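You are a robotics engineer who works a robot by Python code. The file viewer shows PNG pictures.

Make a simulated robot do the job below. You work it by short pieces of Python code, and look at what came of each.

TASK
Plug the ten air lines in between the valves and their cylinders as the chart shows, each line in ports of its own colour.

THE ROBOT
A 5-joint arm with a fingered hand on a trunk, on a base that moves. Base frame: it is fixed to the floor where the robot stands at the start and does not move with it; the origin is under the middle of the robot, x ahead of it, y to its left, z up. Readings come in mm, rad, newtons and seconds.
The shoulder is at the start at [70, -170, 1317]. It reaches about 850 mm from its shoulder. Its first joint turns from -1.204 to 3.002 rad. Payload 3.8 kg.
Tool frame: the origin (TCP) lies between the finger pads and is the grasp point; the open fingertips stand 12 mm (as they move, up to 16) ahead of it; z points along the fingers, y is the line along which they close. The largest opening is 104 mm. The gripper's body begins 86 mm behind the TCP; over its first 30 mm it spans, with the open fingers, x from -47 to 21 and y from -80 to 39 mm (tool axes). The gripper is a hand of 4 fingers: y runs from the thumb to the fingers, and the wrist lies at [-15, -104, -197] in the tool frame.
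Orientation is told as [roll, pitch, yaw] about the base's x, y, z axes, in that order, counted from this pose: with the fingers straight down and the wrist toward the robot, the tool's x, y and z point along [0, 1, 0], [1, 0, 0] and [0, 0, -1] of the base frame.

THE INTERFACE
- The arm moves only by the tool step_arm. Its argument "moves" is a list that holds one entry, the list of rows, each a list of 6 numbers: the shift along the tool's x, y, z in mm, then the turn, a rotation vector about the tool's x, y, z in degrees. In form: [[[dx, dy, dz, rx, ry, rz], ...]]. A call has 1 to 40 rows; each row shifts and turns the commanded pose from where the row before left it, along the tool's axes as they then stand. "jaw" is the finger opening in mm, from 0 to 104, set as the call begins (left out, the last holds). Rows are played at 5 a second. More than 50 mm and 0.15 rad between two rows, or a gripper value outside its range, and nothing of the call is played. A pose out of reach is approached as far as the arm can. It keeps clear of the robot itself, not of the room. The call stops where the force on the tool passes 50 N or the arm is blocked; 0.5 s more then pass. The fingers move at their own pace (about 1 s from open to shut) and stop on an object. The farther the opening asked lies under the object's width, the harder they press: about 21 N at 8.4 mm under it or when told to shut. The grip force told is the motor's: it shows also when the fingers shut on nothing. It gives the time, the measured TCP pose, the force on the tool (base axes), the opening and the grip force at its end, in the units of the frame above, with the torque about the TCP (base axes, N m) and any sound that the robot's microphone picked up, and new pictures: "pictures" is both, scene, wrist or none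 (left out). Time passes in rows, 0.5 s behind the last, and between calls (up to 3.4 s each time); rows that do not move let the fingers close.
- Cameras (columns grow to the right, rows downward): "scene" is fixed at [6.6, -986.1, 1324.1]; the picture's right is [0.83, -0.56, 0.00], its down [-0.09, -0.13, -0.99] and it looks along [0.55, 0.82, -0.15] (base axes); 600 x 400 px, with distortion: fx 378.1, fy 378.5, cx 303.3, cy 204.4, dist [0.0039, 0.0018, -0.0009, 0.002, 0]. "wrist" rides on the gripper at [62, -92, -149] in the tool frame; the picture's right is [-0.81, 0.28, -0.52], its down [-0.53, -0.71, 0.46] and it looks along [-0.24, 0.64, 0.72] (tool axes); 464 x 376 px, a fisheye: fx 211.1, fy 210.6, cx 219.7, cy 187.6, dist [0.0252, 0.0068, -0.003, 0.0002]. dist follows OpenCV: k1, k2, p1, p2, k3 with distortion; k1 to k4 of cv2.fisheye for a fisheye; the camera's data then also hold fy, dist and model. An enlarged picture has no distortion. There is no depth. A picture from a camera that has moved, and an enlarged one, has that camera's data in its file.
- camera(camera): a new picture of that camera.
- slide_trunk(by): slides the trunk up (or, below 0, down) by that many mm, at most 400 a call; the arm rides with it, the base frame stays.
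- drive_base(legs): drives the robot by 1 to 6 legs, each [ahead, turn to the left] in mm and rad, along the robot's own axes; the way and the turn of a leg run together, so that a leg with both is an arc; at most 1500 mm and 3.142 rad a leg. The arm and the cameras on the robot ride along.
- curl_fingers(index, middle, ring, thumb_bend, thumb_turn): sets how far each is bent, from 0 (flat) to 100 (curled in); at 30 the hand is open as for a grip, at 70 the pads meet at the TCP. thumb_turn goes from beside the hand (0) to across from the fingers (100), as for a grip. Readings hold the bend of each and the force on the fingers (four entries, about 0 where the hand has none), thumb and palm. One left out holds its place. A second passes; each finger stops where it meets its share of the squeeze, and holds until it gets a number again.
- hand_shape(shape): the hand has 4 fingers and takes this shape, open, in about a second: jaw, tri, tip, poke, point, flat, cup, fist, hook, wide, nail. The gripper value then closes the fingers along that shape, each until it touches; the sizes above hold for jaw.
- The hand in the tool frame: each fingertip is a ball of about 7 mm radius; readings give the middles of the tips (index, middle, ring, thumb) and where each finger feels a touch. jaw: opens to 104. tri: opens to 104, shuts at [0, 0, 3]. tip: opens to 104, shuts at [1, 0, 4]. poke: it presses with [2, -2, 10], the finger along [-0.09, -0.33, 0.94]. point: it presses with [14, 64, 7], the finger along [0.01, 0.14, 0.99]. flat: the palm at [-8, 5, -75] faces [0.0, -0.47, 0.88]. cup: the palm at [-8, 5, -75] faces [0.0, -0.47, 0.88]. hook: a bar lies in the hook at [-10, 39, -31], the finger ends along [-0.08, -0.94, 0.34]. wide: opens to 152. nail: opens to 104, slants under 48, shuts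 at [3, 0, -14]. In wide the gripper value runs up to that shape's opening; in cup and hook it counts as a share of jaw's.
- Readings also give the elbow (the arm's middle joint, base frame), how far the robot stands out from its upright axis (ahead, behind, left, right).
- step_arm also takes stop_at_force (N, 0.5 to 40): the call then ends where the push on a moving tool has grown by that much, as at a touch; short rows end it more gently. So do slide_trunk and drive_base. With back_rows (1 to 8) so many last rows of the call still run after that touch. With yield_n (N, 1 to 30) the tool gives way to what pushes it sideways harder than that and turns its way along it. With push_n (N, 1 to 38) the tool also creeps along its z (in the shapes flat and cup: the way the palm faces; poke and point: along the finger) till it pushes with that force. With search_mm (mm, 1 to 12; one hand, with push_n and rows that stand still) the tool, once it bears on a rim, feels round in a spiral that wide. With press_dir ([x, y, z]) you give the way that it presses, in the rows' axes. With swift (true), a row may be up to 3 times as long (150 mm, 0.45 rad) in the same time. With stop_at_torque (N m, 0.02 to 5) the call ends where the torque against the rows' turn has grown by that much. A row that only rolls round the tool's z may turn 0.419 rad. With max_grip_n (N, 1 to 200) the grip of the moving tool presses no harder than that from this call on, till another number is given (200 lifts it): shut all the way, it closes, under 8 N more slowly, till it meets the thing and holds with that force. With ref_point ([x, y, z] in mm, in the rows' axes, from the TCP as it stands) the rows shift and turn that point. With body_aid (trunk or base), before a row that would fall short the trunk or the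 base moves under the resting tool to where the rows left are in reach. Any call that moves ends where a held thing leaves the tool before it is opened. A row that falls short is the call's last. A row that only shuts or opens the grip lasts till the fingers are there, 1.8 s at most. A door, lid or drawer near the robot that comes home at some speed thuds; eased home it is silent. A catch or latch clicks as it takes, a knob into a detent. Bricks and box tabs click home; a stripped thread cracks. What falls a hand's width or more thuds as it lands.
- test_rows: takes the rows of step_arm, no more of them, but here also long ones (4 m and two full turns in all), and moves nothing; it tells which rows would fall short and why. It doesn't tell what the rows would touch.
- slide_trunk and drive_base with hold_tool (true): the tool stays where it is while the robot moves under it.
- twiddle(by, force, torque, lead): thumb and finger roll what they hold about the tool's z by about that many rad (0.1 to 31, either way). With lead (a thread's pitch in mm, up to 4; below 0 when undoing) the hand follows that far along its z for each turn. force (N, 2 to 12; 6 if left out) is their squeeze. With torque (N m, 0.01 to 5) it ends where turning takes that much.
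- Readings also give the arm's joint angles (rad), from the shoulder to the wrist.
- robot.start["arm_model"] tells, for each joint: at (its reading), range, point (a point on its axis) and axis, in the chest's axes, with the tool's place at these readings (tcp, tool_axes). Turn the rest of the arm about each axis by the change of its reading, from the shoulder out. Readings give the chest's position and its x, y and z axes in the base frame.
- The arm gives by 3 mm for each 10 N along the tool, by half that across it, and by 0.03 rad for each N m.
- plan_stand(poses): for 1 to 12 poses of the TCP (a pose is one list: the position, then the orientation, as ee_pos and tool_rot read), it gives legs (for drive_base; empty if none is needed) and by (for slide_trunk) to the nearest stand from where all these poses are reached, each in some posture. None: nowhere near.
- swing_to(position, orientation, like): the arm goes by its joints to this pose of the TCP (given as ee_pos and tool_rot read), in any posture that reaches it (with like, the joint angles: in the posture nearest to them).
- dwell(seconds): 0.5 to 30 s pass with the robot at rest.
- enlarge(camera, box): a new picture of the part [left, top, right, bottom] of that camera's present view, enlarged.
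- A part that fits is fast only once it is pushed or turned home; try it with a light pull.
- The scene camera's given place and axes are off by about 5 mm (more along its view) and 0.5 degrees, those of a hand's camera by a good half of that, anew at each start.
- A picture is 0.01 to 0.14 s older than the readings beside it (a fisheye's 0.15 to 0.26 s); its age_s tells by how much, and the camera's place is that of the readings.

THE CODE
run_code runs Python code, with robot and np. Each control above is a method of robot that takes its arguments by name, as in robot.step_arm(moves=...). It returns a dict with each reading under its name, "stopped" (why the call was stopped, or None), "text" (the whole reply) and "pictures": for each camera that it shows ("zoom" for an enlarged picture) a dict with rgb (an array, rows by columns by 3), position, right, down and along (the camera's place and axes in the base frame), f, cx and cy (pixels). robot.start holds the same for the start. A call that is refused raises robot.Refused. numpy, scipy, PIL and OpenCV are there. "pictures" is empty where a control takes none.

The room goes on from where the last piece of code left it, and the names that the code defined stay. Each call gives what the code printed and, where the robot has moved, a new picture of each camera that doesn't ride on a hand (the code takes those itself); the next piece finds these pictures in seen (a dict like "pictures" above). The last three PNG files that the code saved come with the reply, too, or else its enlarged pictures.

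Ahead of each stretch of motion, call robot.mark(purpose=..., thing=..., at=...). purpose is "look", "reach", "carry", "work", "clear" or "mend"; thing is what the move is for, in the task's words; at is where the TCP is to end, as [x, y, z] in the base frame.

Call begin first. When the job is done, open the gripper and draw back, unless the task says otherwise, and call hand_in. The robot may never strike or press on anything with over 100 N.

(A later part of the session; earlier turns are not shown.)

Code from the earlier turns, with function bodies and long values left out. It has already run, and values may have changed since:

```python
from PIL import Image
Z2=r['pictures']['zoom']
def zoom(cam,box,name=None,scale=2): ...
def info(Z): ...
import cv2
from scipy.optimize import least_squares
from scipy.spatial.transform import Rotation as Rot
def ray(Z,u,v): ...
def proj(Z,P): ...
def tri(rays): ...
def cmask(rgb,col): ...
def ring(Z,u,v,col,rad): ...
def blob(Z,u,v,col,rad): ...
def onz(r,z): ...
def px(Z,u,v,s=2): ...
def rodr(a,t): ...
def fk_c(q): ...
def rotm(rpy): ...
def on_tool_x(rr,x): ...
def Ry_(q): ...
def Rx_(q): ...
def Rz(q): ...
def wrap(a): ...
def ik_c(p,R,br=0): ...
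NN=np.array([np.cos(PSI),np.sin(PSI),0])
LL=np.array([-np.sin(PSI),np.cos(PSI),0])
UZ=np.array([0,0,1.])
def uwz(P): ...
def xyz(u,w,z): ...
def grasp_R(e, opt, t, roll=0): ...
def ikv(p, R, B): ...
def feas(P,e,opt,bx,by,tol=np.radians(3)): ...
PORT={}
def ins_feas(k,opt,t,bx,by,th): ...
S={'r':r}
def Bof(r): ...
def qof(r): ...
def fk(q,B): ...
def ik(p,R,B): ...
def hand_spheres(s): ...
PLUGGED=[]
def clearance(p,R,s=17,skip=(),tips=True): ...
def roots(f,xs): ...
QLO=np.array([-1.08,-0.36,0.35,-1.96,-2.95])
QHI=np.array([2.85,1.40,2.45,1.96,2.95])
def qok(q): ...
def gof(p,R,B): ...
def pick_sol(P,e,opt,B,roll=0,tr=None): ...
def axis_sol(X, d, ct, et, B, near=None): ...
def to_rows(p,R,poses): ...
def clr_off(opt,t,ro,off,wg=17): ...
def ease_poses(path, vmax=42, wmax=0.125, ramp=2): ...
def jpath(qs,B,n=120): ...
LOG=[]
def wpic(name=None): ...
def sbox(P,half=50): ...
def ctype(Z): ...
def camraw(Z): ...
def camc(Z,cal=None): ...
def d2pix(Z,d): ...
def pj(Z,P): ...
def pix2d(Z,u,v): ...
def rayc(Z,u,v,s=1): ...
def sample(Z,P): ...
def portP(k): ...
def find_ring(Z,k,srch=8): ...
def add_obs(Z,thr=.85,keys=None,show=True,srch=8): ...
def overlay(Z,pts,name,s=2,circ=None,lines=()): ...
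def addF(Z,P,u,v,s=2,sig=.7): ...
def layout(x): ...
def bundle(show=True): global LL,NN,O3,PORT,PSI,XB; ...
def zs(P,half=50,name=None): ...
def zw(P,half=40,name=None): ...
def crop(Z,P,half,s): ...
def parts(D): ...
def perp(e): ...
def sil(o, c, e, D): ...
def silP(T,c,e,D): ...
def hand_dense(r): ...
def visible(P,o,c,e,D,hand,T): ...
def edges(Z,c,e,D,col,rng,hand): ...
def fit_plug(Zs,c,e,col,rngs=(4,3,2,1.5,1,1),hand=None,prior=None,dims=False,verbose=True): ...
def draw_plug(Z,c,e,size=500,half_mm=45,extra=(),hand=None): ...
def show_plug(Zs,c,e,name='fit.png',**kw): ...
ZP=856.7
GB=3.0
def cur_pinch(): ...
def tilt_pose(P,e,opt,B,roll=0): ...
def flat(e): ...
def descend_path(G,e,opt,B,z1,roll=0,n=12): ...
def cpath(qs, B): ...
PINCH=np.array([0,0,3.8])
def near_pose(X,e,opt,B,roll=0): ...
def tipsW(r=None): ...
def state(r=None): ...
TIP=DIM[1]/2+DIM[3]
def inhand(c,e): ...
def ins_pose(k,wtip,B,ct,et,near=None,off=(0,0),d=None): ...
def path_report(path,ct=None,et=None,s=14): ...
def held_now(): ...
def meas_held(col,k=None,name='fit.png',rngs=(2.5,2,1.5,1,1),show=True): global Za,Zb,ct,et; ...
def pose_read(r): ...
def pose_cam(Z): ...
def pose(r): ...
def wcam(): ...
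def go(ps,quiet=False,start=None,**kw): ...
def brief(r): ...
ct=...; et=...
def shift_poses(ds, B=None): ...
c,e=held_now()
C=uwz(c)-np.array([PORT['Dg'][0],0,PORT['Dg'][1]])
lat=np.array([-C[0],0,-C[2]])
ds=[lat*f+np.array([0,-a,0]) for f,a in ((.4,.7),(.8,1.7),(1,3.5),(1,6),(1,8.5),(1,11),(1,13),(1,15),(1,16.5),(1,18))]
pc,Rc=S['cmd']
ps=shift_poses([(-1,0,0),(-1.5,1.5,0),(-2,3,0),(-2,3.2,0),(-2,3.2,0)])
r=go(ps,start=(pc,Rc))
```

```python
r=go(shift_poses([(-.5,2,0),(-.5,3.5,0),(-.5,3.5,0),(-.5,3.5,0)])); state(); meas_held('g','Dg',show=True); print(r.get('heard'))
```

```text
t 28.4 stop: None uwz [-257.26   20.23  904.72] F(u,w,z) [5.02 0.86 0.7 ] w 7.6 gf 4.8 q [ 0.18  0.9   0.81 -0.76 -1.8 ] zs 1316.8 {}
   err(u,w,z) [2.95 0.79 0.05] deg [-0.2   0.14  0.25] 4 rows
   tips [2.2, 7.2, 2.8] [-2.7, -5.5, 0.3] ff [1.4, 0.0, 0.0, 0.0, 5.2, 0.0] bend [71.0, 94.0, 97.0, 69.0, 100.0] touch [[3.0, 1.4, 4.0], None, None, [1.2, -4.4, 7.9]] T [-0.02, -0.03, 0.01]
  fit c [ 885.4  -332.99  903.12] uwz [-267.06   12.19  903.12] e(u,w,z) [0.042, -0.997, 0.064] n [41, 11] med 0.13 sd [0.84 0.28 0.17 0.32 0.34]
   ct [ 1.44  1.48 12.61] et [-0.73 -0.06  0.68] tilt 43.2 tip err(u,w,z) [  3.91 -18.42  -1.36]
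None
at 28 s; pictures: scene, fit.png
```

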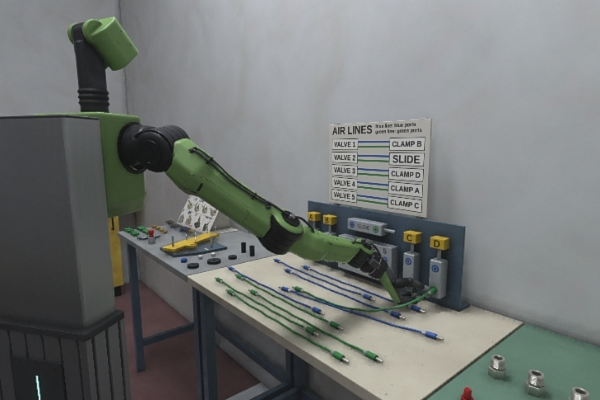

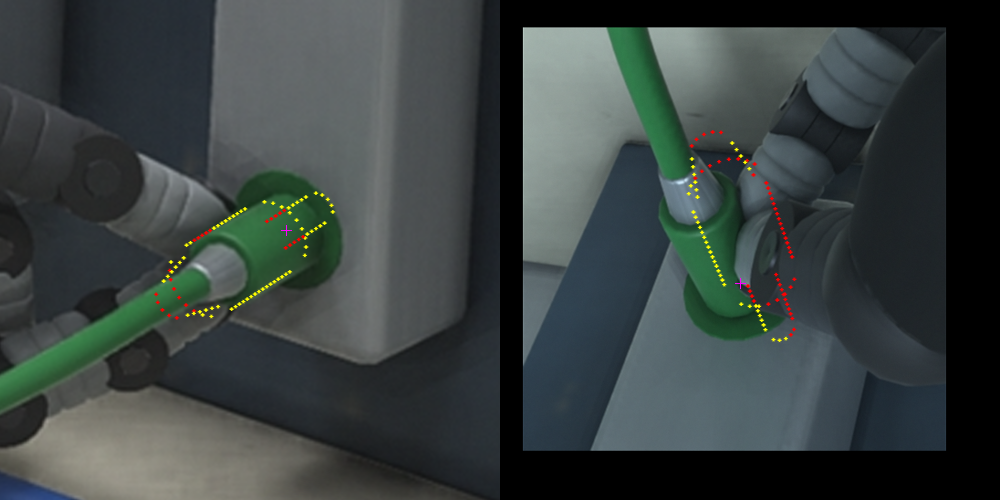

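```python
PLUGGED.append('Dg')
def table_prior(c,e): return np.array([(c[2]-ZP)/.3,e[2]/.03])
def find_scene(c,e,col,name=None,rngs=(6,5,4,3,2,1.5,1,1)):
    Z=zs(c); c,e=fit_plug([Z],c,e,col,prior=table_prior,rngs=rngs)
    if name: show_plug([Z],c,e,name=name,size=500,half_mm=60)
    return c,e,Z
def guess_scene(Z,u,v,s=2): return onz(rayc(Z,u,v,s),ZP)
g=guess_scene(Z2,283,321); c7,e7,Z7=find_scene(g,-LL,'g','fit.png')
B=Bof(S['r']); eg=flat(e7); G=c7-GB*eg
for dz in (0,40,70):
    print(dz,[(round(np.degrees(s[0])),s[1]) for s in pick_sol(G+dz*UZ,eg,-1,B,tr=(5,70))],[(round(np.degrees(s[0])),s[1]) for s in pick_sol(G+dz*UZ,eg,1,B,tr=(0,60))])
```

```text
fit c [ 589.8  -264.03  856.65] uwz [-166.23  298.49  856.65] e(u,w,z) [-0.999, 0.034, 0.032] n [74] med 0.07 sd [0.4  0.51 0.31 0.34 0.27]
0 [] []
40 [] []
70 [(53, array([-0.92,  1.33,  2.13, -1.69,  1.26]))] []
at 28 s; pictures: fit.png
```

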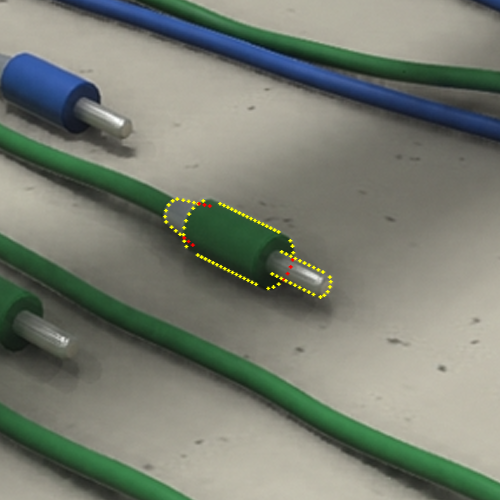

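```python
def scan(G,e,opt,ths=range(0,71,5),zss=range(1080,1481,40),tr=None,fwd=0):
    B=Bof(S['r']); tr=tr or {1:(0,45),-1:(10,60)}[opt]; ts=np.radians(np.arange(tr[0],tr[1]+.1,1)); Rs=np.array([grasp_R(e,opt,t) for t in ts]); ps=G-Rs@PINCH
    print('opt',opt,'zs:',' '.join(f'{z:5d}' for z in zss))
    for th in ths:
        row=[]; bx,by=B[0]+fwd*np.cos(B[2]),B[1]+fwd*np.sin(B[2])
        for z in zss:
            q,g,ok,ez=ikv(ps,Rs,(bx,by,np.radians(th),z)); ok=ok&(q[:,1]<1.35); m=(g[1:]*g[:-1]<=0)&ok[1:]&(abs(g[1:]-g[:-1])<.2)
            row.append('/'.join(str(int(round(np.degrees(x)))) for x in ts[1:][m]) or '.')
        if any(x!='.' for x in row): print(f'th {th:3d}   ',' '.join(f'{x:>5s}' for x in row))
scan(G,eg,-1,ths=range(-20,71,5)); scan(G,eg,1,ths=range(-20,71,5))
```

```text
opt -1 zs:  1080  1120  1160  1200  1240  1280  1320  1360  1400  1440  1480
th -20        .     .     .     .     .     .    11    11    12    12    13
th -15        .     .     .     .     .    13    13    13    13    13    13
th -10        .     .     .     .     .     .    15    15    15    14    14
th  -5        .     .     .     .     .     .    17    17    16    16    15
th   0        .     .     .     .     .     .    19    18    17    16    16
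th   5        .     .     .     .     .    23    21    20    18    17    16
th  10        .     .     .     .     .    25    23    21    19    18    17
th  15        .     .     .     .    31    28    25    22    20    18    17
th  20        .     .     .    38    34    30    27    23    20    18    16
th  25        .     .    47    42    38    33    28    24    20    18    16
th  30        .     .    53    48    42    36    29    24    19    16    14
th  35        .     .     .    54    47    39    30     .    13    12    11
th  40        .     .     .     .    53    44     .     .     .     .     .
th  45        .     .     .     .    59    50     .     .     .     .     .
opt 1 zs:  1080  1120  1160  1200  1240  1280  1320  1360  1400  1440  1480
th  30        .     .     .     .     .     .     .     .    35     .     .
th  35        .     .     .     .     .     .     .     .    42     .     .
at 28 s; pictures: none, as the robot has not moved
```

```python
def Bat(th=None,zs=None,fwd=0):
    B=Bof(S['r']).copy(); B[0]+=fwd*np.cos(B[2]); B[1]+=fwd*np.sin(B[2])
    if th is not None: B[2]=np.radians(th)
    if zs is not None: B[3]=zs
    return B
def move_q(p,R,B):
    # nearest reachable posture with the pinch point at the same place
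    X=p+R@PINCH; q=qof(S['r'])
    def res(q):
        p2,R2=fk(q,B); return np.r_[(p2+R2@PINCH-X),60*Rot.from_matrix(R2@R.T).as_rotvec()]
    x=ik(p,R,B); q0=x[0] if x is not None and qok(x[0]) else q
    return least_squares(res,np.clip(q0,QLO+1e-3,QHI-1e-3),bounds=(QLO,QHI)).x
def after(r):
    r['W']=robot.camera(camera='wrist')['pictures']['wrist']; S['r']=r; LOG.append(r); brief(r); print('   B',np.round(Bof(r),3).tolist()); return r
def turn_to(th,fwd=0):
    d=np.radians(th)-Bof(S['r'])[2]; return after(robot.drive_base(legs=[[float(fwd),float(d)]]))
def trunk_to(z): return after(robot.slide_trunk(by=float(z-Bof(S['r'])[3])))
B=Bof(S['r']); B2=Bat(30,1272); qh=tilt_pose(G+45*UZ,eg,-1,B2)[1]; p,R=pose(S['r'])
q1_=move_q(p+22*LL-10*NN+10*UZ,R,B); q2_=move_q(p+50*LL-45*NN+65*UZ,R,B)
path=cpath([qof(S['r']),q1_,q2_,qh],B); path_report(path); print(np.round([uwz(p) for p,R in path[::15]]+[uwz(path[-1][0])]).tolist())
robot.mark(purpose='clear',thing='green plug in CLAMP D',at=[float(x) for x in path[-1][0]])
r=go(ease_poses(path),jaw=24)
robot.mark(purpose='reach',thing='second green air line, right plug',at=[float(x) for x in G])
r=turn_to(30); r=after(robot.hand_shape(shape='nail')); print(r['fingertips'])
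zs(portP('Dg')+40*LL-40*NN,50,'a.png'); zs(pose(r)[0]+20*UZ,60,'b.png'); None
```

```text
min clr wall 10 table 15 plugs -0
[[-257.0, 20.0, 905.0], [-227.0, 40.0, 925.0], [-210.0, 62.0, 966.0], [-183.0, 89.0, 977.0], [-157.0, 123.0, 982.0], [-132.0, 161.0, 979.0], [-109.0, 198.0, 972.0], [-84.0, 226.0, 960.0], [-55.0, 238.0, 949.0]]
t 31.6 stop: None uwz [-105.28  208.86  966.7 ] F(u,w,z) [ 0.19 -0.12 -0.7 ] w 23.0 gf 0.1 q [-0.51  1.15  2.07 -1.55 -0.02] zs 1316.9 {}
   err(u,w,z) [-50.64 -29.48  17.38] deg [-37.84  18.05  24.85] 21 rows
t 32.9 stop: None uwz [-214.22  278.35  967.31] F(u,w,z) [-0.01 -0.1  -0.1 ] w 23.0 gf 0.0 q [-0.5   1.15  2.07 -1.56 -0.02] zs 1316.9 {}
   B [73.5, 27.6, 0.524, 1316.9]
t 33.8 stop: None uwz [-214.42  278.6   967.35] F(u,w,z) [ 0.12  0.19 -0.2 ] w 97.2 gf 0.0 q [-0.5   1.15  2.07 -1.56 -0.02] zs 1316.9 {}
   B [73.1, 27.2, 0.525, 1316.9]
[[0.0, 59.4, 3.5], [-9.6, -3.6, -46.7], [-25.0, -6.4, -54.3], [-0.7, -57.4, 1.6]]
at 36 s; pictures: scene, a.png, b.png
```

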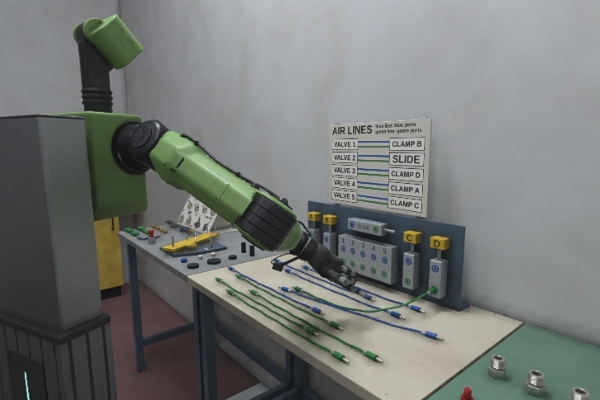

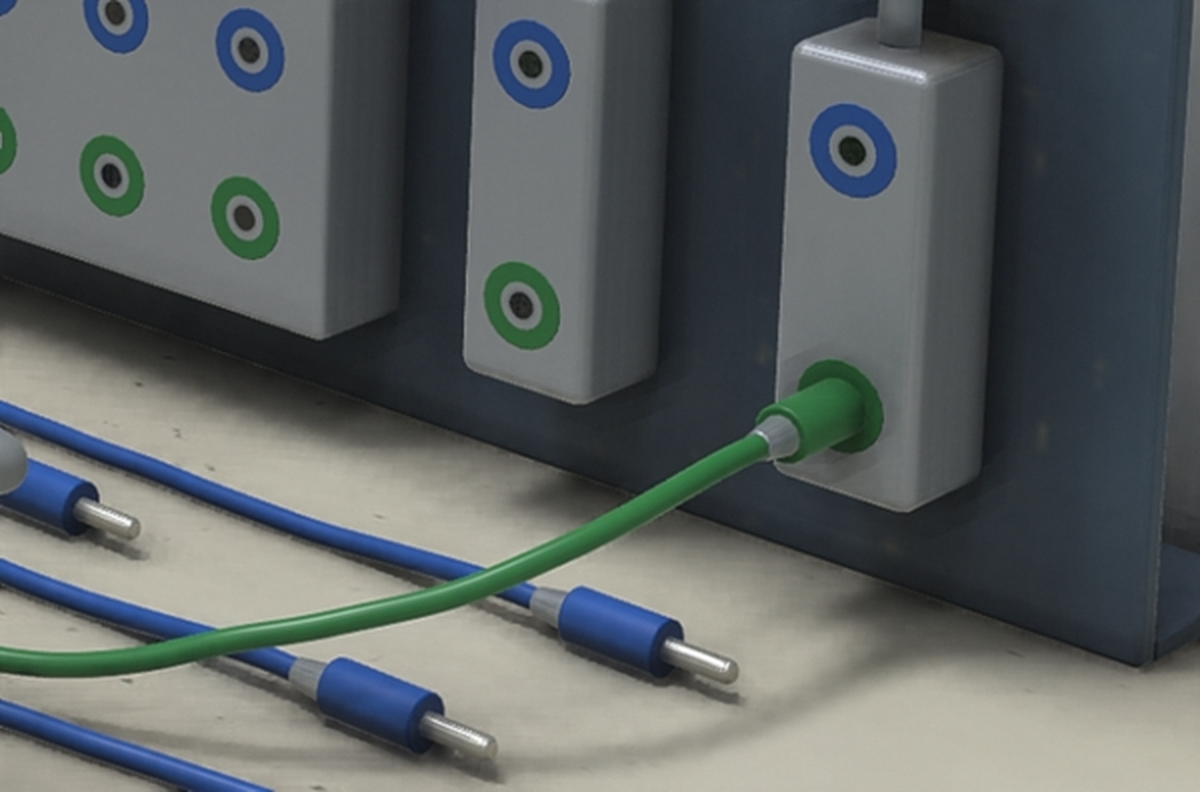

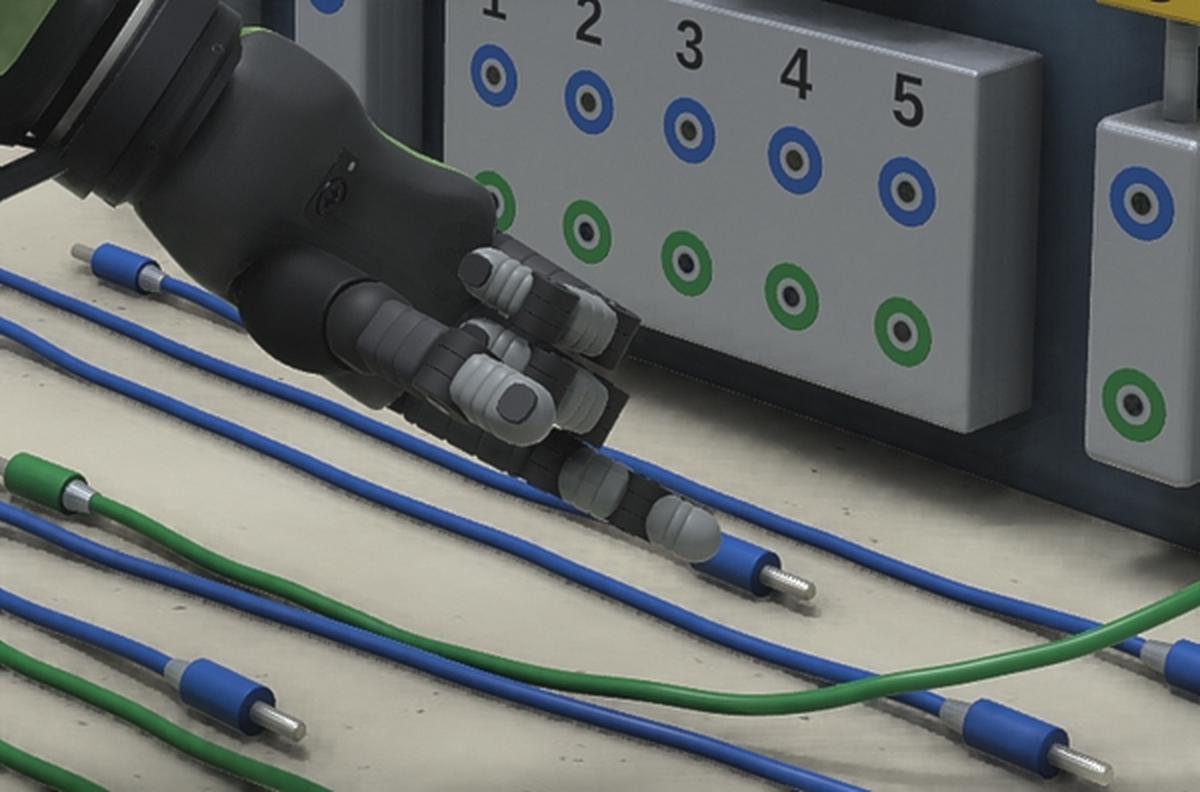

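```python
print(LOG[-3]['text']); print(qh)
B=Bof(LOG[-3]); 
for p,R in ease_poses(path): print(np.round(uwz(p)),ik(p,R,B))
```

```text
clock: 31.6
ee_pos: [673.2, -192.7, 967.5]
tool_rot: [-1.227, 0.572, 0.595]
contact_force: [0.1, 0.2, -0.7]
torque: [0.0, 0.03, 0.01]
gripper_width: 23.0
grasp_force: 0.1
shape: tip
bend: [61.0, 93.0, 95.0, 63.0, 100.0]
finger forces: [0.1, 0.0, 0.0, 0.0, 0.0, 0.0]
fingertips: [[0.0, 18.2, 4.0], [-9.6, -3.6, -46.7], [-25.0, -6.4, -54.3], [0.4, -19.9, 2.7]]
joint angles: [-0.51, 1.148, 0.0, 2.072, 0.0, -1.555, -0.017]
elbow: [413.5, -309.7, 1181.5]
out of reach, approached as far as the arm can: row 14 (row 14: the arm can't take that pose from this posture; short by 9.0 mm and 0.122 rad)
joints allow a turn about the tool's z of: [0.0, 0.0]
trunk travel left (down, up): [-770.0, 170.0]
robot x, y, heading: [72.1, 26.6, 0.729]
stands out: [375.0, 272.0, 309.0, 581.0]
chest position: [73.2, 27.2, 1316.9]
chest axes: [[0.7451, 0.6669, -0.0001], [-0.6669, 0.7451, 0.0004], [0.0003, -0.0002, 1.0]]
[-0.55  1.15  2.2  -1.59  0.87]
[-245.   25.  909.] (array([ 0.13,  0.9 ,  0.91, -0.84, -1.77]), np.float64(-0.0030356628021662906))
[-227.   39.  923.] (array([ 0.03,  0.92,  1.09, -0.97, -1.69]), np.float64(-0.003665836443982887))
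[-215.   57.  958.] (array([-0.1 ,  0.99,  1.31, -1.13, -1.59]), np.float64(-0.0043267004177134786))
[-190.   81.  975.] (array([-0.2 ,  1.04,  1.51, -1.25, -1.41]), np.float64(-0.005161116917739565))
[-171.  103.  980.] (array([-0.27,  1.06,  1.64, -1.33, -1.22]), np.float64(-0.005775670538620026))
[-157.  123.  982.] (array([-0.32,  1.08,  1.74, -1.38, -1.05]), np.float64(-0.006250734832252954))
[-145.  140.  981.] (array([-0.36,  1.09,  1.81, -1.43, -0.9 ]), np.float64(-0.006612799635302556))
[-136.  155.  980.] (array([-0.39,  1.1 ,  1.88, -1.46, -0.75]), np.float64(-0.006902199601810884))
[-128.  169.  978.] (array([-0.42,  1.11,  1.93, -1.49, -0.6 ]), np.float64(-0.007133027422792071))
[-120.  181.  976.] (array([-0.44,  1.11,  1.97, -1.51, -0.46]), np.float64(-0.007293232495297519))
[-113.  192.  973.] (array([-0.46,  1.12,  2.01, -1.53, -0.32]), np.float64(-0.007388605163977481))
[-107.  202.  970.] (array([-0.48,  1.12,  2.05, -1.55, -0.18]), np.float64(-0.007445130277687843))
[-100.  210.  967.] (array([-0.49,  1.13,  2.08, -1.56, -0.04]), np.float64(-0.007453380418087502))
[-94. 217. 964.] (array([-0.51,  1.13,  2.1 , -1.57,  0.09]), np.float64(-0.007418157469547111))
[-87. 223. 961.] (array([-0.52,  1.13,  2.13, -1.58,  0.22]), np.float64(-0.00736219318736055))
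[-81. 228. 959.] (array([-0.52,  1.13,  2.15, -1.59,  0.35]), np.float64(-0.007245855699133059))
[-74. 232. 956.] (array([-0.53,  1.14,  2.16, -1.59,  0.47]), np.float64(-0.0071267468926125305))
[-68. 235. 953.] (array([-0.54,  1.14,  2.18, -1.6 ,  0.6 ]), np.float64(-0.00699464500737447))
[-61. 237. 951.] (array([-0.54,  1.14,  2.19, -1.6 ,  0.73]), np.float64(-0.006825821758623666))
[-57. 238. 950.] (array([-0.54,  1.14,  2.19, -1.6 ,  0.81]), np.float64(-0.00670988959674109))
[-55. 238. 949.] (array([-0.54,  1.14,  2.2 , -1.6 ,  0.85]), np.float64(-0.006653281093330239))
at 36 s; pictures: none, as the robot has not moved
```

```python
import re
def cmd_offset():
    t=robot.test_rows(moves=[[[0,0,0,0,0,0]]])['text']; F=np.array(eval(re.search(r'\(base frame\): (\[\[.*\]\])',t).group(1)))
    p,R=pose(S['r']); return (F-(p+np.array(S['r']['fingertips'])@R.T)).mean(0)
def go(ps,quiet=False,start=None,check=True,**kw):
    rows=to_rows(*(start or pose(S['r'])),ps)
    if check:
        t=robot.test_rows(moves=[rows])['text']
        if not t.startswith('every row'): raise RuntimeError(t)
    r=robot.step_arm(moves=[rows],pictures='wrist',**kw); S['r']=r; LOG.append(r); S['cmd']=ps[-1]
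    p,R=pose(r)
    if not quiet:
        brief(r); print('   err(u,w,z)',uwz(p)-uwz(ps[-1][0]),'deg',np.degrees(Rot.from_matrix(R@ps[-1][1].T).as_rotvec()),len(rows),'rows')
    if 'out of reach' in r['text']: raise RuntimeError([l for l in r['text'].split('\n') if 'out of reach' in l])
    return r
print(cmd_offset(),pose_read(S['r'])[0]-pose(S['r'])[0])
B=Bof(S['r']); B2=Bat(None,1272); qh=tilt_pose(G+30*UZ,eg,-1,B2)[1]
r=go(ease_poses(cpath([qof(S['r']),qh],B)),jaw=24); state(); print(r['fingertips'],cmd_offset())
p,R=pose(r); Za=zs(p+10*UZ,50); Zb=zw(p+R@np.array([0,0,-15]),50)
tips=p+np.array(r['fingertips'])@R.T
overlay(Za,tips,'a.png',2,6); overlay(Zb,tips[[0,3]],'b.png',1.5,6); None
```

```text
[-0.49  0.15  1.54] [ 0.97 -0.54  0.35]
t 41.2 stop: None uwz [-162.4   299.61  932.83] F(u,w,z) [ 0.01  0.1  -0.3 ] w 22.7 gf 0.0 q [-0.57  1.14  2.17 -1.54  0.89] zs 1316.9 {}
   err(u,w,z) [-1.6   1.35 -1.7 ] deg [-0.06 -0.05 -0.17] 10 rows
   tips [1.7, 18.4, -12.8] [2.5, -19.1, -14.9] ff [0.0, 0.0, 0.0, 0.0, 0.0, 0.0] bend [71.0, 93.0, 95.0, 50.0, 100.0] touch None T [0.0, -0.02, -0.03]
[[1.7, 18.4, -12.8], [-9.6, -3.6, -46.7], [-25.0, -6.4, -54.3], [2.5, -19.1, -14.9]] [1.53 2.   3.13]
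at 41 s; pictures: scene, a.png, b.png
```

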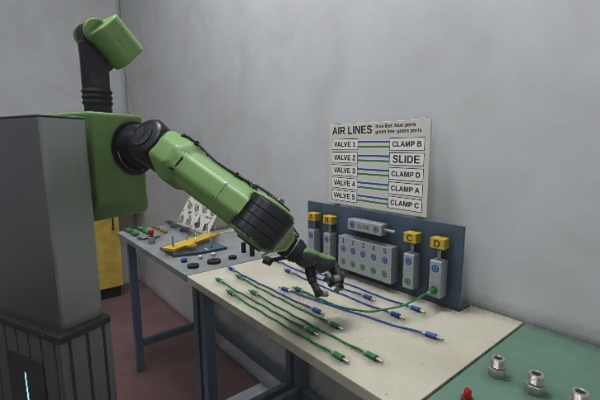

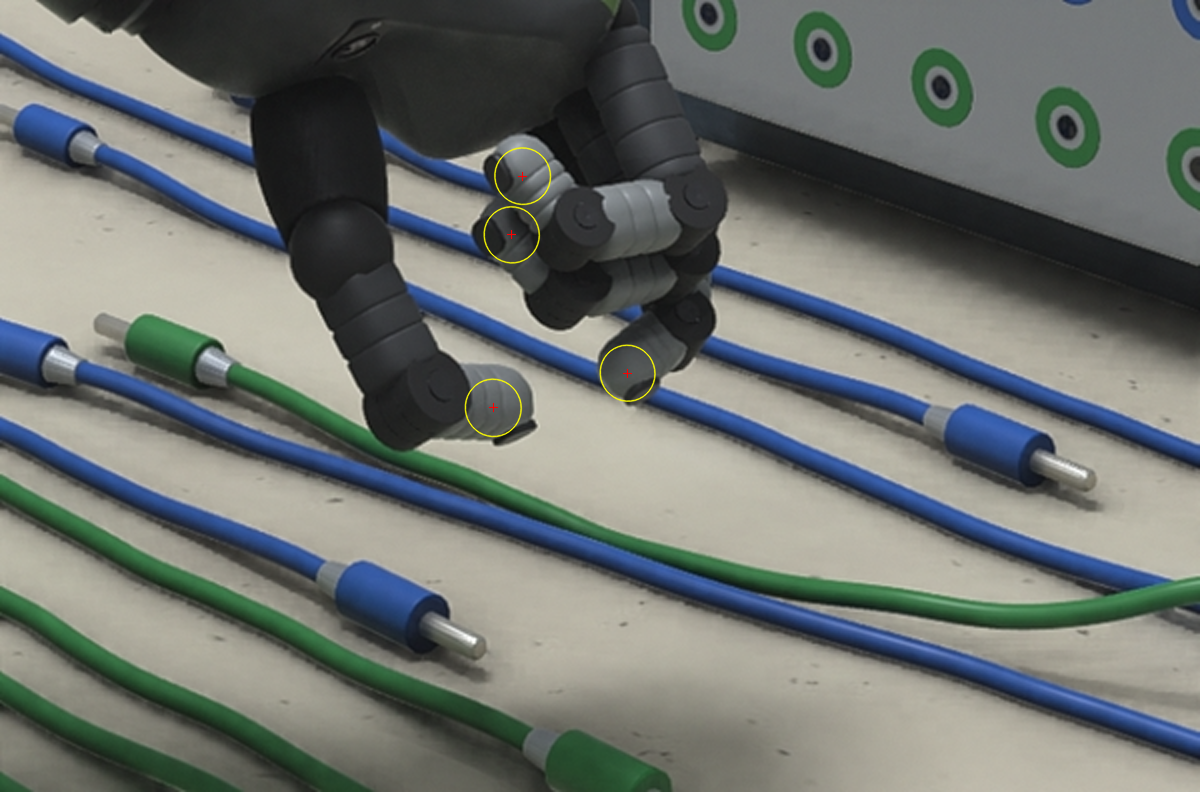

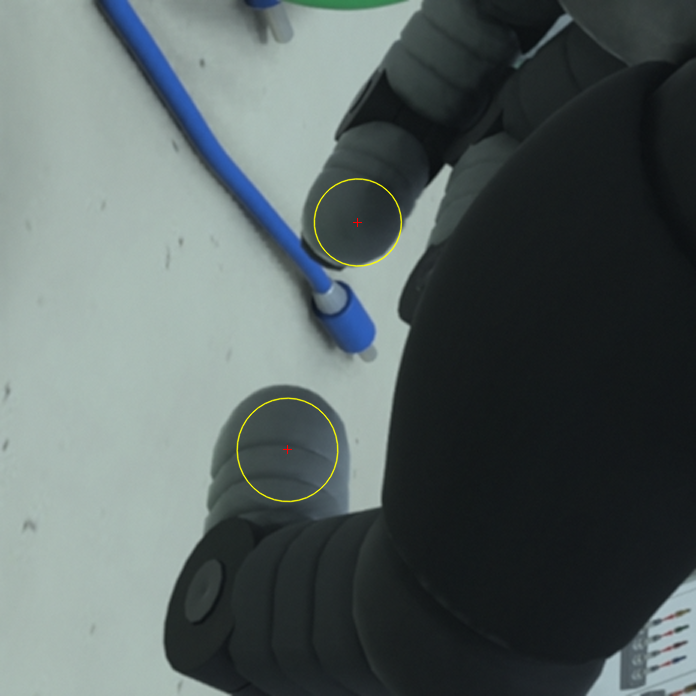

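```python
r=after(robot.hand_shape(shape='tip')); r=trunk_to(1272)
def meas_table(c,e,col,name='fit.png',rngs=(3,2,1.5,1,1),loose=False):
    global Za,Zb
    Za=zs(c); Zb=zw(c,39); hd=hand_dense(S['r'])
    pr=(lambda c,e: np.array([(c[2]-ZP)/3,e[2]/.2])) if loose else (lambda c,e: np.array([(c[2]-ZP)/.5,e[2]/.04]))
    c,e=fit_plug([Za,Zb],c,e,col,hand=hd,rngs=rngs,prior=pr); show_plug([Za,Zb],c,e,name=name,size=450,hand=hd,half_mm=55,extra=tipsW()); return c,e
c7,e7=meas_table(c7,e7,'g'); eg=flat(e7); G=c7-GB*eg; B=Bof(S['r']); t,q,pp,RR=tilt_pose(G,eg,-1,B); print(np.degrees(t),q,cmd_offset(),pose_read(S['r'])[0]-pose(S['r'])[0])
print([(np.degrees(x[0]),x[1],clearance(x[2],x[3],14)) for x in axis_sol(xyz(PORT['Cg'][0],16,PORT['Cg'][1]),NN,PINCH,RR.T@eg,B)])
```

```text
t 42.1 stop: None uwz [-162.46  299.66  932.77] F(u,w,z) [-0.09 -0.8   0.1 ] w 92.9 gf 0.0 q [-0.57  1.14  2.17 -1.54  0.89] zs 1316.9 {}
   B [73.0, 27.1, 0.525, 1316.9]
t 43.4 stop: None uwz [-161.1   299.28  890.26] F(u,w,z) [-0.34 -0.36  0.5 ] w 102.1 gf 0.0 q [-0.57  1.14  2.17 -1.54  0.89] zs 1272.7 {}
   B [72.5, 26.6, 0.525, 1272.7]
  fit c [ 590.43 -263.2   855.99] uwz [-165.48  297.77  855.99] e(u,w,z) [-1.0, 0.008, 0.006] n [75, 71] med 0.08 sd [0.07 0.11 0.07 0.26 0.24]
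35.789025315516724 [-0.6   1.11  2.1  -1.38  0.94] [ 1.1  -0.17 -0.19] [ 1.14 -0.89 -0.26]
[(np.float64(-71.40244695063002), array([ 0.59,  0.63,  0.98, -1.2 , -1.95]), (4.6759335065373655, 29.14623553262595, 71.13274764261686))]
at 43 s; pictures: scene, fit.png
```

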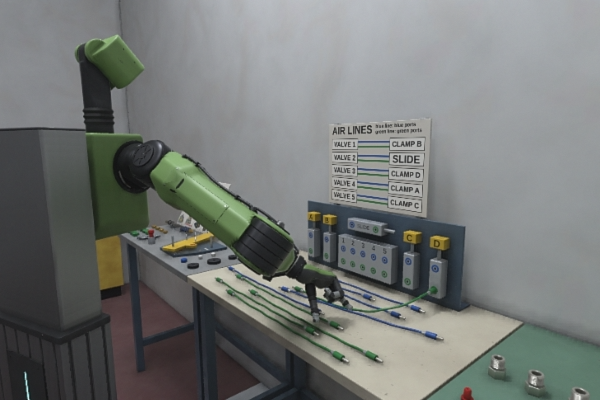

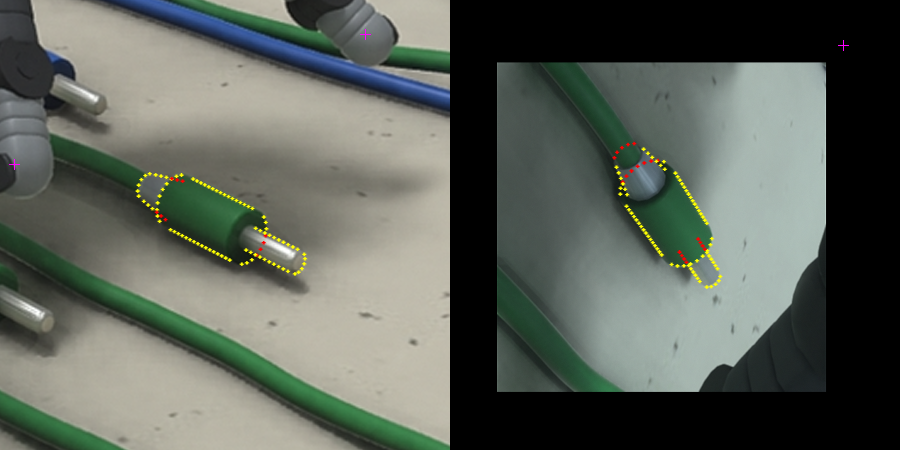

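```python
ZP=856.1; ZT=849.1; G[2]=c7[2]
def descend(G,e,opt,z1=1.0,jaw=25,vmax=14,roll=0,pre=0):
    B=Bof(S['r']); ps=ease_poses(cpath(descend_path(G,e,opt,B,z1,roll),B),vmax=vmax)
    r=go([pose(S['r'])]*pre+ps,jaw=jaw); state(); d=tipsW()-G; a=np.cross(UZ,e); print('   tips along/side/up',np.stack([d@e,d@a,d[:,2]],1).tolist().__repr__()[:0],np.stack([d@e,d@a,d[:,2]],1)); return r
r=descend(G,eg,-1,z1=1.0,vmax=7)
c7b,e7b=meas_table(c7,e7,'g',rngs=(2,1.5,1))
```

```text
Traceback (most recent call last):
  File "code44", line 6, in <module>
    r=descend(G,eg,-1,z1=1.0,vmax=7)
  File "code44", line 4, in descend
    B=Bof(S['r']); ps=ease_poses(cpath(descend_path(G,e,opt,B,z1,roll),B),vmax=vmax)
                                       ~~~~~~~~~~~~^^^^^^^^^^^^^^^^^^^
  File "code23", line 10, in descend_path
    X=P0_+(G1-P0_)*np.array([min(1,f*1.3),min(1,f*1.3),f]); qs.append(tilt_pose(X,e,opt,B,roll)[1])
                                                                      ~~~~~~~~~^^^^^^^^^^^^^^^^
  File "code23", line 5, in tilt_pose
    s=pick_sol(P,e,opt,B,roll,tr=(5,65)); assert s,'no solution'; return s[0]
                                                 ^
AssertionError: no solution
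at 43 s; pictures: none, as the robot has not moved
```

```python
def pick_sol(P,e,opt,B,roll=0,tr=None):
    tr=tr or {1:(15,40),-1:(28,56)}[opt]
    def po(t): R=grasp_R(e,opt,t,roll); return P-R@PINCH,R
    out=[]
    for t in roots(lambda t:gof(*po(t),B),np.radians(np.arange(tr[0],tr[1]+.1,1.5))):
        q=ik(*po(t),B)[0]
        if qok(q): out.append((t,q)+po(t))
    return out
B=Bof(S['r'])
for dz in (30,20,15,10,5,0): print(dz,[(np.degrees(s[0]),s[1]) for s in pick_sol(G+dz*UZ,eg,-1,B,tr=(5,65))])
r=descend(G,eg,-1,z1=1.0,vmax=7)
c7b,e7b=meas_table(c7,e7,'g',rngs=(2,1.5,1))
```

```text
30 [(np.float64(40.5341580822198), array([-0.58,  1.15,  2.17, -1.51,  0.9 ]))]
20 [(np.float64(38.96753872933767), array([-0.59,  1.14,  2.15, -1.46,  0.92]))]
15 [(np.float64(38.17775746868751), array([-0.6 ,  1.13,  2.14, -1.44,  0.92]))]
10 [(np.float64(37.384383746617104), array([-0.6 ,  1.13,  2.12, -1.42,  0.93]))]
5 [(np.float64(36.587777348782815), array([-0.6 ,  1.12,  2.11, -1.4 ,  0.94]))]
0 [(np.float64(35.78916855075979), array([-0.6 ,  1.11,  2.1 , -1.38,  0.94]))]
t 45.3 stop: None uwz [-159.48  296.04  859.2 ] F(u,w,z) [ 0.13 -0.62  5.3 ] w 25.8 gf 7.3 q [-0.61  1.12  2.1  -1.38  0.95] zs 1272.7 {}
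   err(u,w,z) [ 0.82 -1.64 -0.97] deg [ 0.03 -0.06  0.19] 7 rows
   tips [1.2, 10.3, 0.6] [0.8, -14.1, 1.2] ff [8.7, 0.0, 0.0, 0.0, 5.7, 0.0] bend [70.0, 95.0, 97.0, 60.0, 100.0] touch [[2.2, 7.2, 5.0], None, None, [1.6, -9.0, 2.2]] T [0.0, -0.03, -0.01]
   tips along/side/up  [[ -3.67  11.98   2.03]
 [ -2.91 -12.42   1.76]]
  fit c [ 589.01 -262.96  856.04] uwz [-165.08  299.16  856.04] e(u,w,z) [-1.0, 0.013, 0.013] n [55, 24] med 0.07 sd [0.44 0.69 0.39 0.57 0.43]
at 46 s; pictures: scene, fit.png
```

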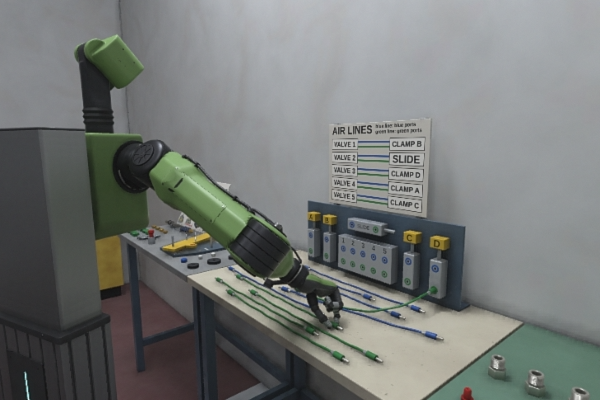

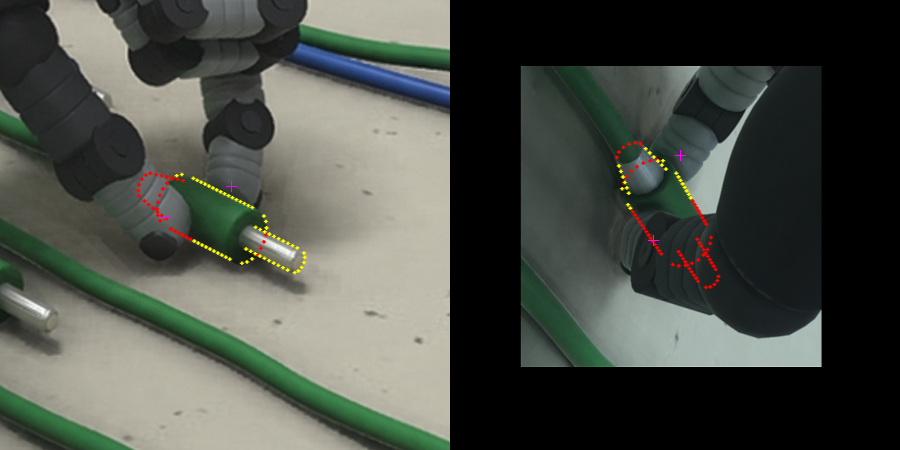

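```python
def plan_carry(k,opt,eg,lift=45,via=((60,(-20,15)),(25,(-18,3))),wend=9,B=None):
    B=B or Bof(S['r']); p,R=pose(S['r'])
    qs=[qof(S['r']),move_q(p+lift*.45*UZ,R,B),move_q(p+lift*UZ,R,B)]+[ins_pose(k,w,B,ct,et,off=o)[1] for w,o in via]+[ins_pose(k,wend,B,ct,et)[1]]
    path=cpath(qs,B); path_report(path,ct,et); return path
def start_cmd():
    p,R=pose(S['r']); return p+cmd_offset()-CB,R
CB=np.array([.7,0,.7])
robot.mark(purpose='carry',thing='green air line to CLAMP C green port',at=[float(x) for x in xyz(PORT['Cg'][0],18,PORT['Cg'][1])])
r=go([pose(S['r'])]*2,jaw=0,max_grip_n=12); state()
c,e=meas_table(c7b,e7b,'g',rngs=(2,1.5,1),name='a.png'); ct,et=inhand(c,e); print(ct,et,tipsW()-c,cmd_offset())
path=plan_carry('Cg',-1,eg)
```

```text
t 46.7 stop: None uwz [-159.26  296.41  860.8 ] F(u,w,z) [ 0.86 -1.3   5.8 ] w 15.7 gf 11.9 q [-0.61  1.12  2.1  -1.38  0.95] zs 1272.7 {}
   err(u,w,z) [0.22 0.37 1.59] deg [ 0.05 -0.16 -0.1 ] 2 rows
   tips [0.9, 10.2, 3.1] [0.3, -14.4, 2.1] ff [12.0, 0.0, 0.0, 0.0, 8.4, 0.0] bend [69.0, 100.0, 100.0, 63.0, 100.0] touch [[1.9, 7.4, 5.5], None, None, [-0.6, -8.9, 3.1]] T [-0.03, -0.03, 0.02]
  fit c [ 589.86 -263.2   856.3 ] uwz [-165.41  298.34  856.3 ] e(u,w,z) [-0.999, 0.029, 0.022] n [48, 22] med 0.08 sd [0.27 0.41 0.24 0.46 0.33]
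[-2.36 -1.91  7.26] [-0.82 -0.02  0.57] [[ 11.52   6.3    1.5 ]
 [-12.96   3.87   2.57]] [-0.13 -1.28 -0.72]
[[-196, 299, 857], [-196, 299, 903], [-209, 285, 913], [-229, 254, 932], [-241, 207, 947], [-234, 149, 947], [-214, 94, 933], [-199, 51, 918]]
min clr wall 32 table 13 plugs 62 tip w min 9 z min 857
at 47 s; pictures: scene, a.png
```

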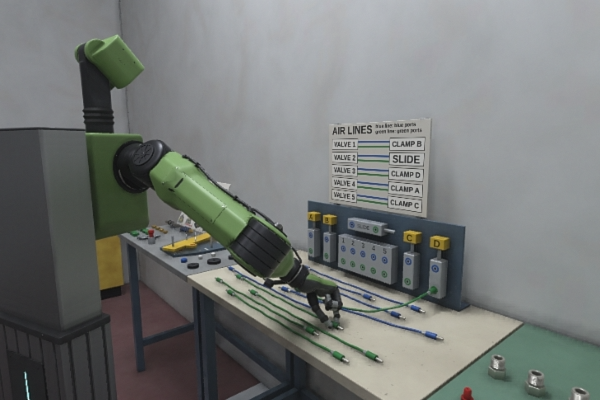

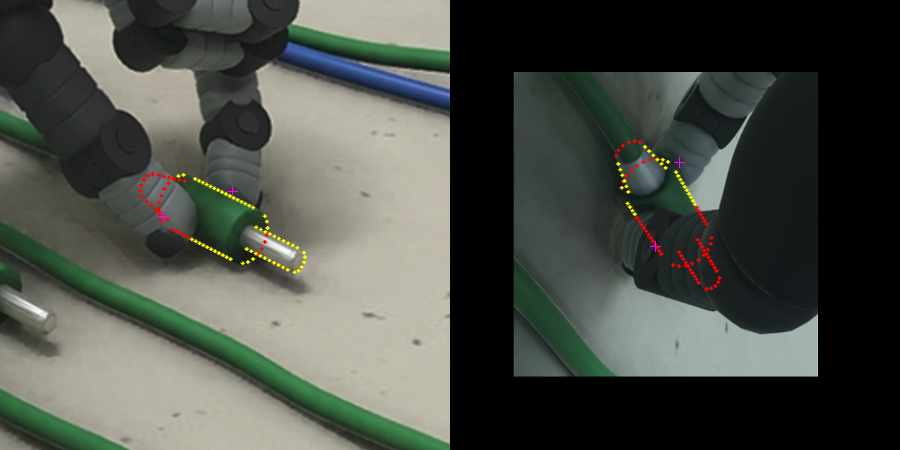

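```python
r=go(ease_poses(path,vmax=36),start=start_cmd()); state()
c,e=meas_held('g','Cg',rngs=(5,4,3,2,1.5,1,1)); zoom('scene',[200,200,500,400],'a.png',2); None
```

```text
t 51.7 stop: None uwz [-172.05   45.57  903.34] F(u,w,z) [ 0.24 -0.53  0.  ] w 7.5 gf 5.0 q [ 0.49  0.64  1.14 -1.31 -1.91] zs 1272.7 {}
   err(u,w,z) [ 2.88 -0.29 -2.87] deg [0.05 0.16 0.  ] 22 rows
   tips [1.5, 9.2, 3.8] [0.2, -15.0, 3.2] ff [4.5, 0.0, 0.0, 0.0, 4.2, 0.0] bend [67.0, 100.0, 100.0, 66.0, 100.0] touch [[1.9, 4.0, 5.3], None, None, [0.8, -8.5, 5.1]] T [0.0, -0.02, -0.03]
  fit c [ 850.82 -250.13  904.01] uwz [-180.92   37.51  904.01] e(u,w,z) [-0.132, -0.991, -0.02] n [56, 26] med 0.05 sd [0.25 0.11 0.09 0.34 0.23]
   ct [-1.88 -3.41 11.35] et [-0.74 -0.04  0.67] tilt 42.1 tip err(u,w,z) [-5.22  7.08 -3.06]
at 52 s; pictures: scene, fit.png, a.png
```

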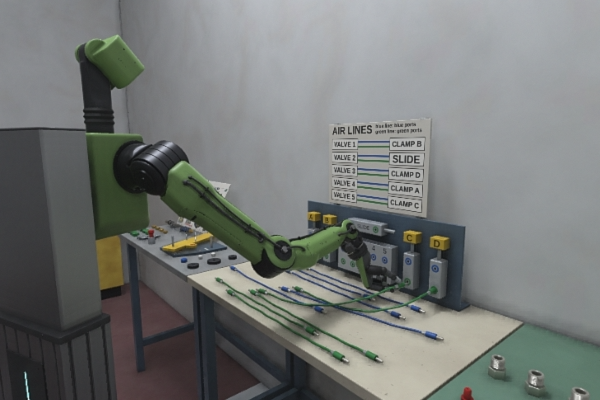

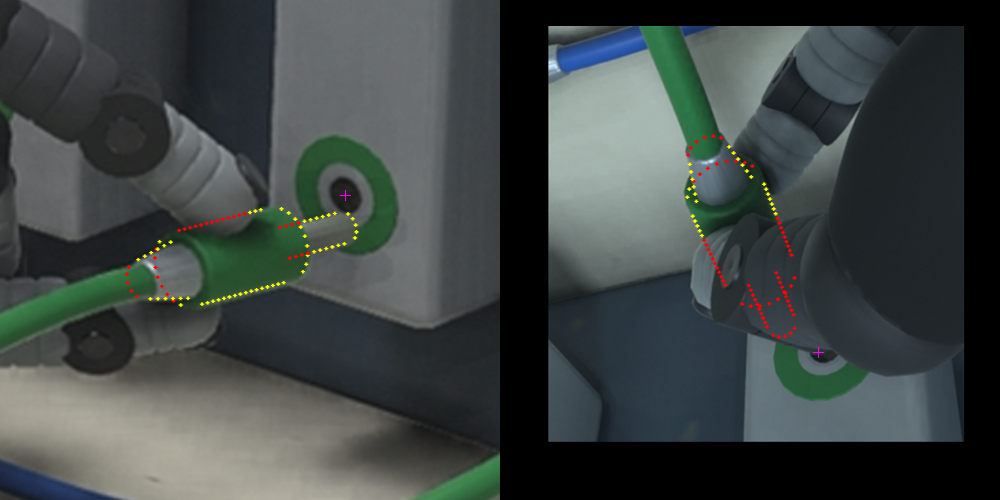

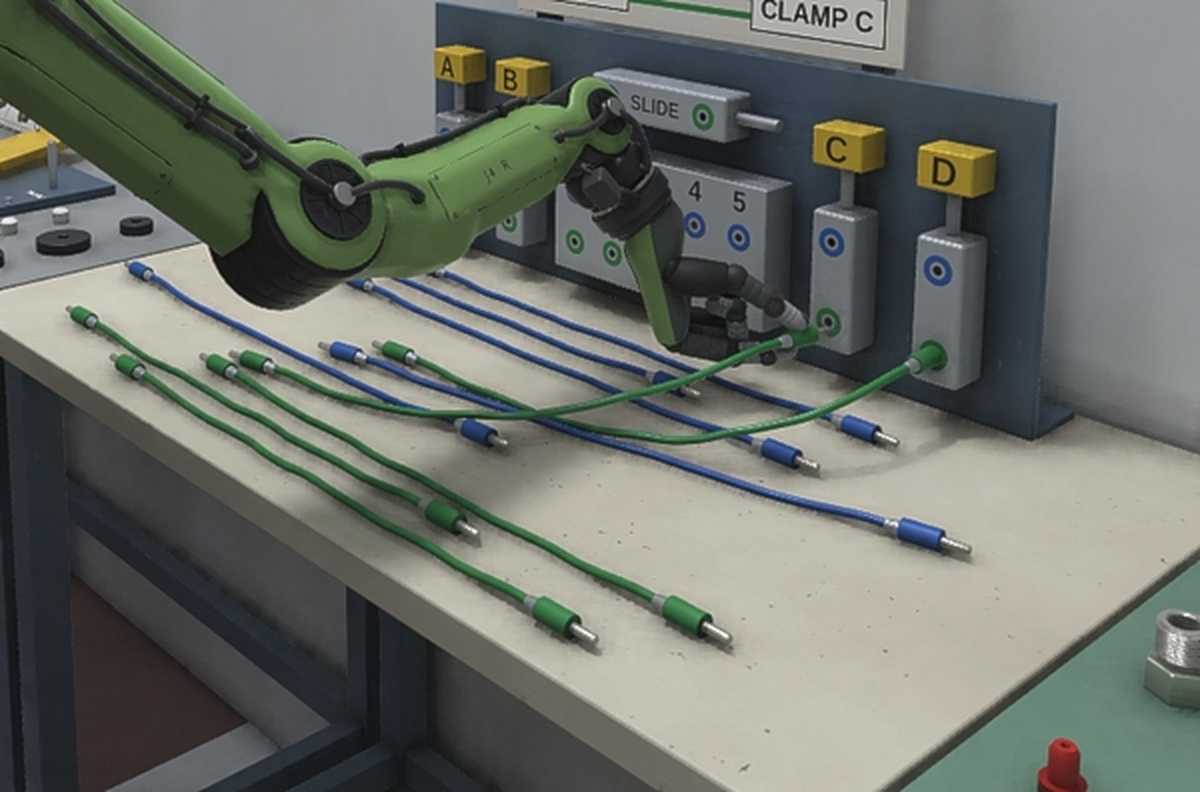

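```python
def tip_in(k,depth=3.5,f=4):
    c,e=held_now(); T=uwz(c+e*TIP)-np.array([PORT[k][0],0,PORT[k][1]]); eu=np.array([e@LL,-e@NN,e[2]]); a=-T-eu*2.5
    n=max(1,int(np.ceil(np.linalg.norm(a)/4.5))); ds=[a*(i+1)/n for i in range(n)]+[-T-eu*.5,-T+eu*depth/2,-T+eu*depth]
    r=go(shift_poses(ds),stop_at_force=f); state(); return r
robot.mark(purpose='work',thing='green plug into CLAMP C green port',at=[float(x) for x in xyz(PORT['Cg'][0],18,PORT['Cg'][1])])
r=tip_in('Cg',4.5); c,e=meas_held('g','Cg')
```

```text
t 53.5 stop: None uwz [-167.01   32.65  907.27] F(u,w,z) [0.55 1.35 0.7 ] w 9.7 gf 8.2 q [ 0.54  0.63  1.08 -1.29 -1.93] zs 1272.7 {}
   err(u,w,z) [ 0.39 -1.38  0.75] deg [-0.26 -0.06  0.04] 5 rows
   tips [1.1, 7.9, 4.0] [0.2, -15.0, 3.2] ff [5.4, 0.0, 0.0, 0.0, 5.1, 0.0] bend [69.0, 100.0, 100.0, 65.0, 100.0] touch [[1.8, 4.2, 3.7], None, None, [2.0, -8.8, 4.1]] T [0.01, -0.02, -0.03]
  fit c [ 860.54 -245.57  907.49] uwz [-177.45   27.35  907.49] e(u,w,z) [-0.251, -0.967, -0.04] n [61, 31] med 0.09 sd [0.26 0.1  0.09 0.36 0.21]
   ct [ 1.3  -3.57 11.07] et [-0.65 -0.06  0.76] tilt 49.0 tip err(u,w,z) [-5.38 -2.34 -0.17]
at 54 s; pictures: scene, fit.png
```

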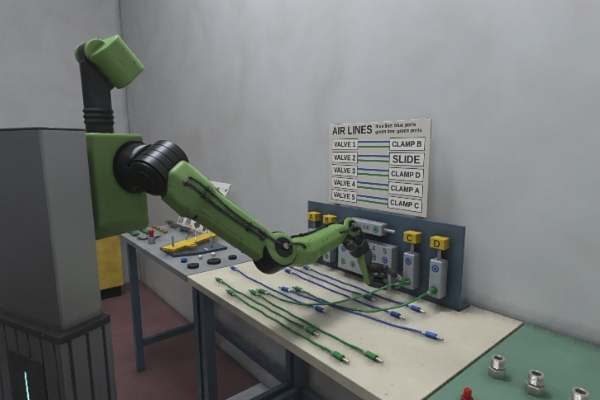

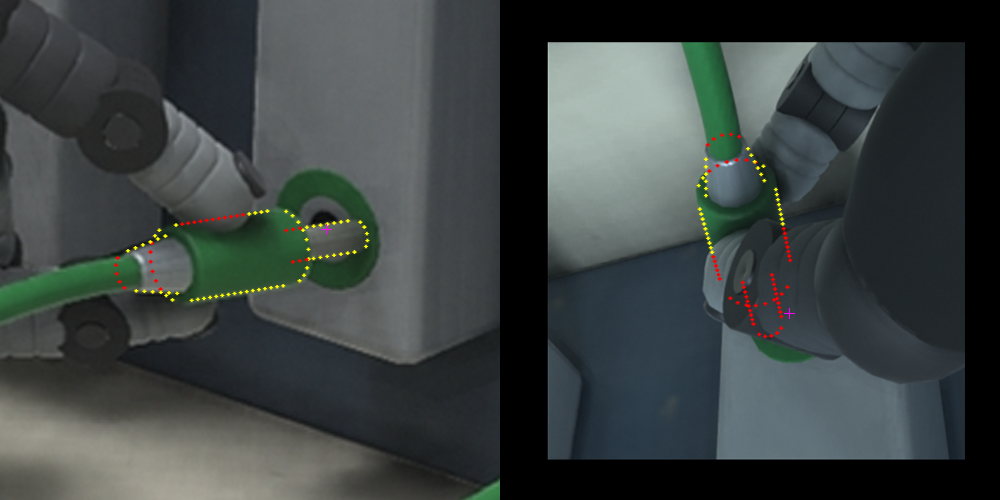

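```python
Zc=crop(Za,c+e*20,45,9); Zd=crop(Zb,c+e*5,150,2.7)
a=Zc['rgb']; b=cv2.resize(Zd['rgb'],(a.shape[1],a.shape[0])); b=np.clip(b.astype(float)*1.6,0,255).astype(np.uint8); a=np.clip(a.astype(float)*1.3,0,255).astype(np.uint8)
Image.fromarray(np.hstack([a,b])).save('a.png')
print(pj(Zc,c+e*TIP),pj(Zc,portP('Cg')))
for k in ('Cb','5b','Db'):
    x=find_ring(zw(portP(k),39),k,5); print(k,x and x[:2])
```

```text
[557.22 382.88] [452.06 364.06]
Cb (0.9180992841720581, array([ 2.64, -0.53]))
5b (0.5115139484405518, array([ 2.42, -0.3 ]))
Db (0.9315063953399658, array([ 3.41, -0.64]))
at 54 s; pictures: a.png
```

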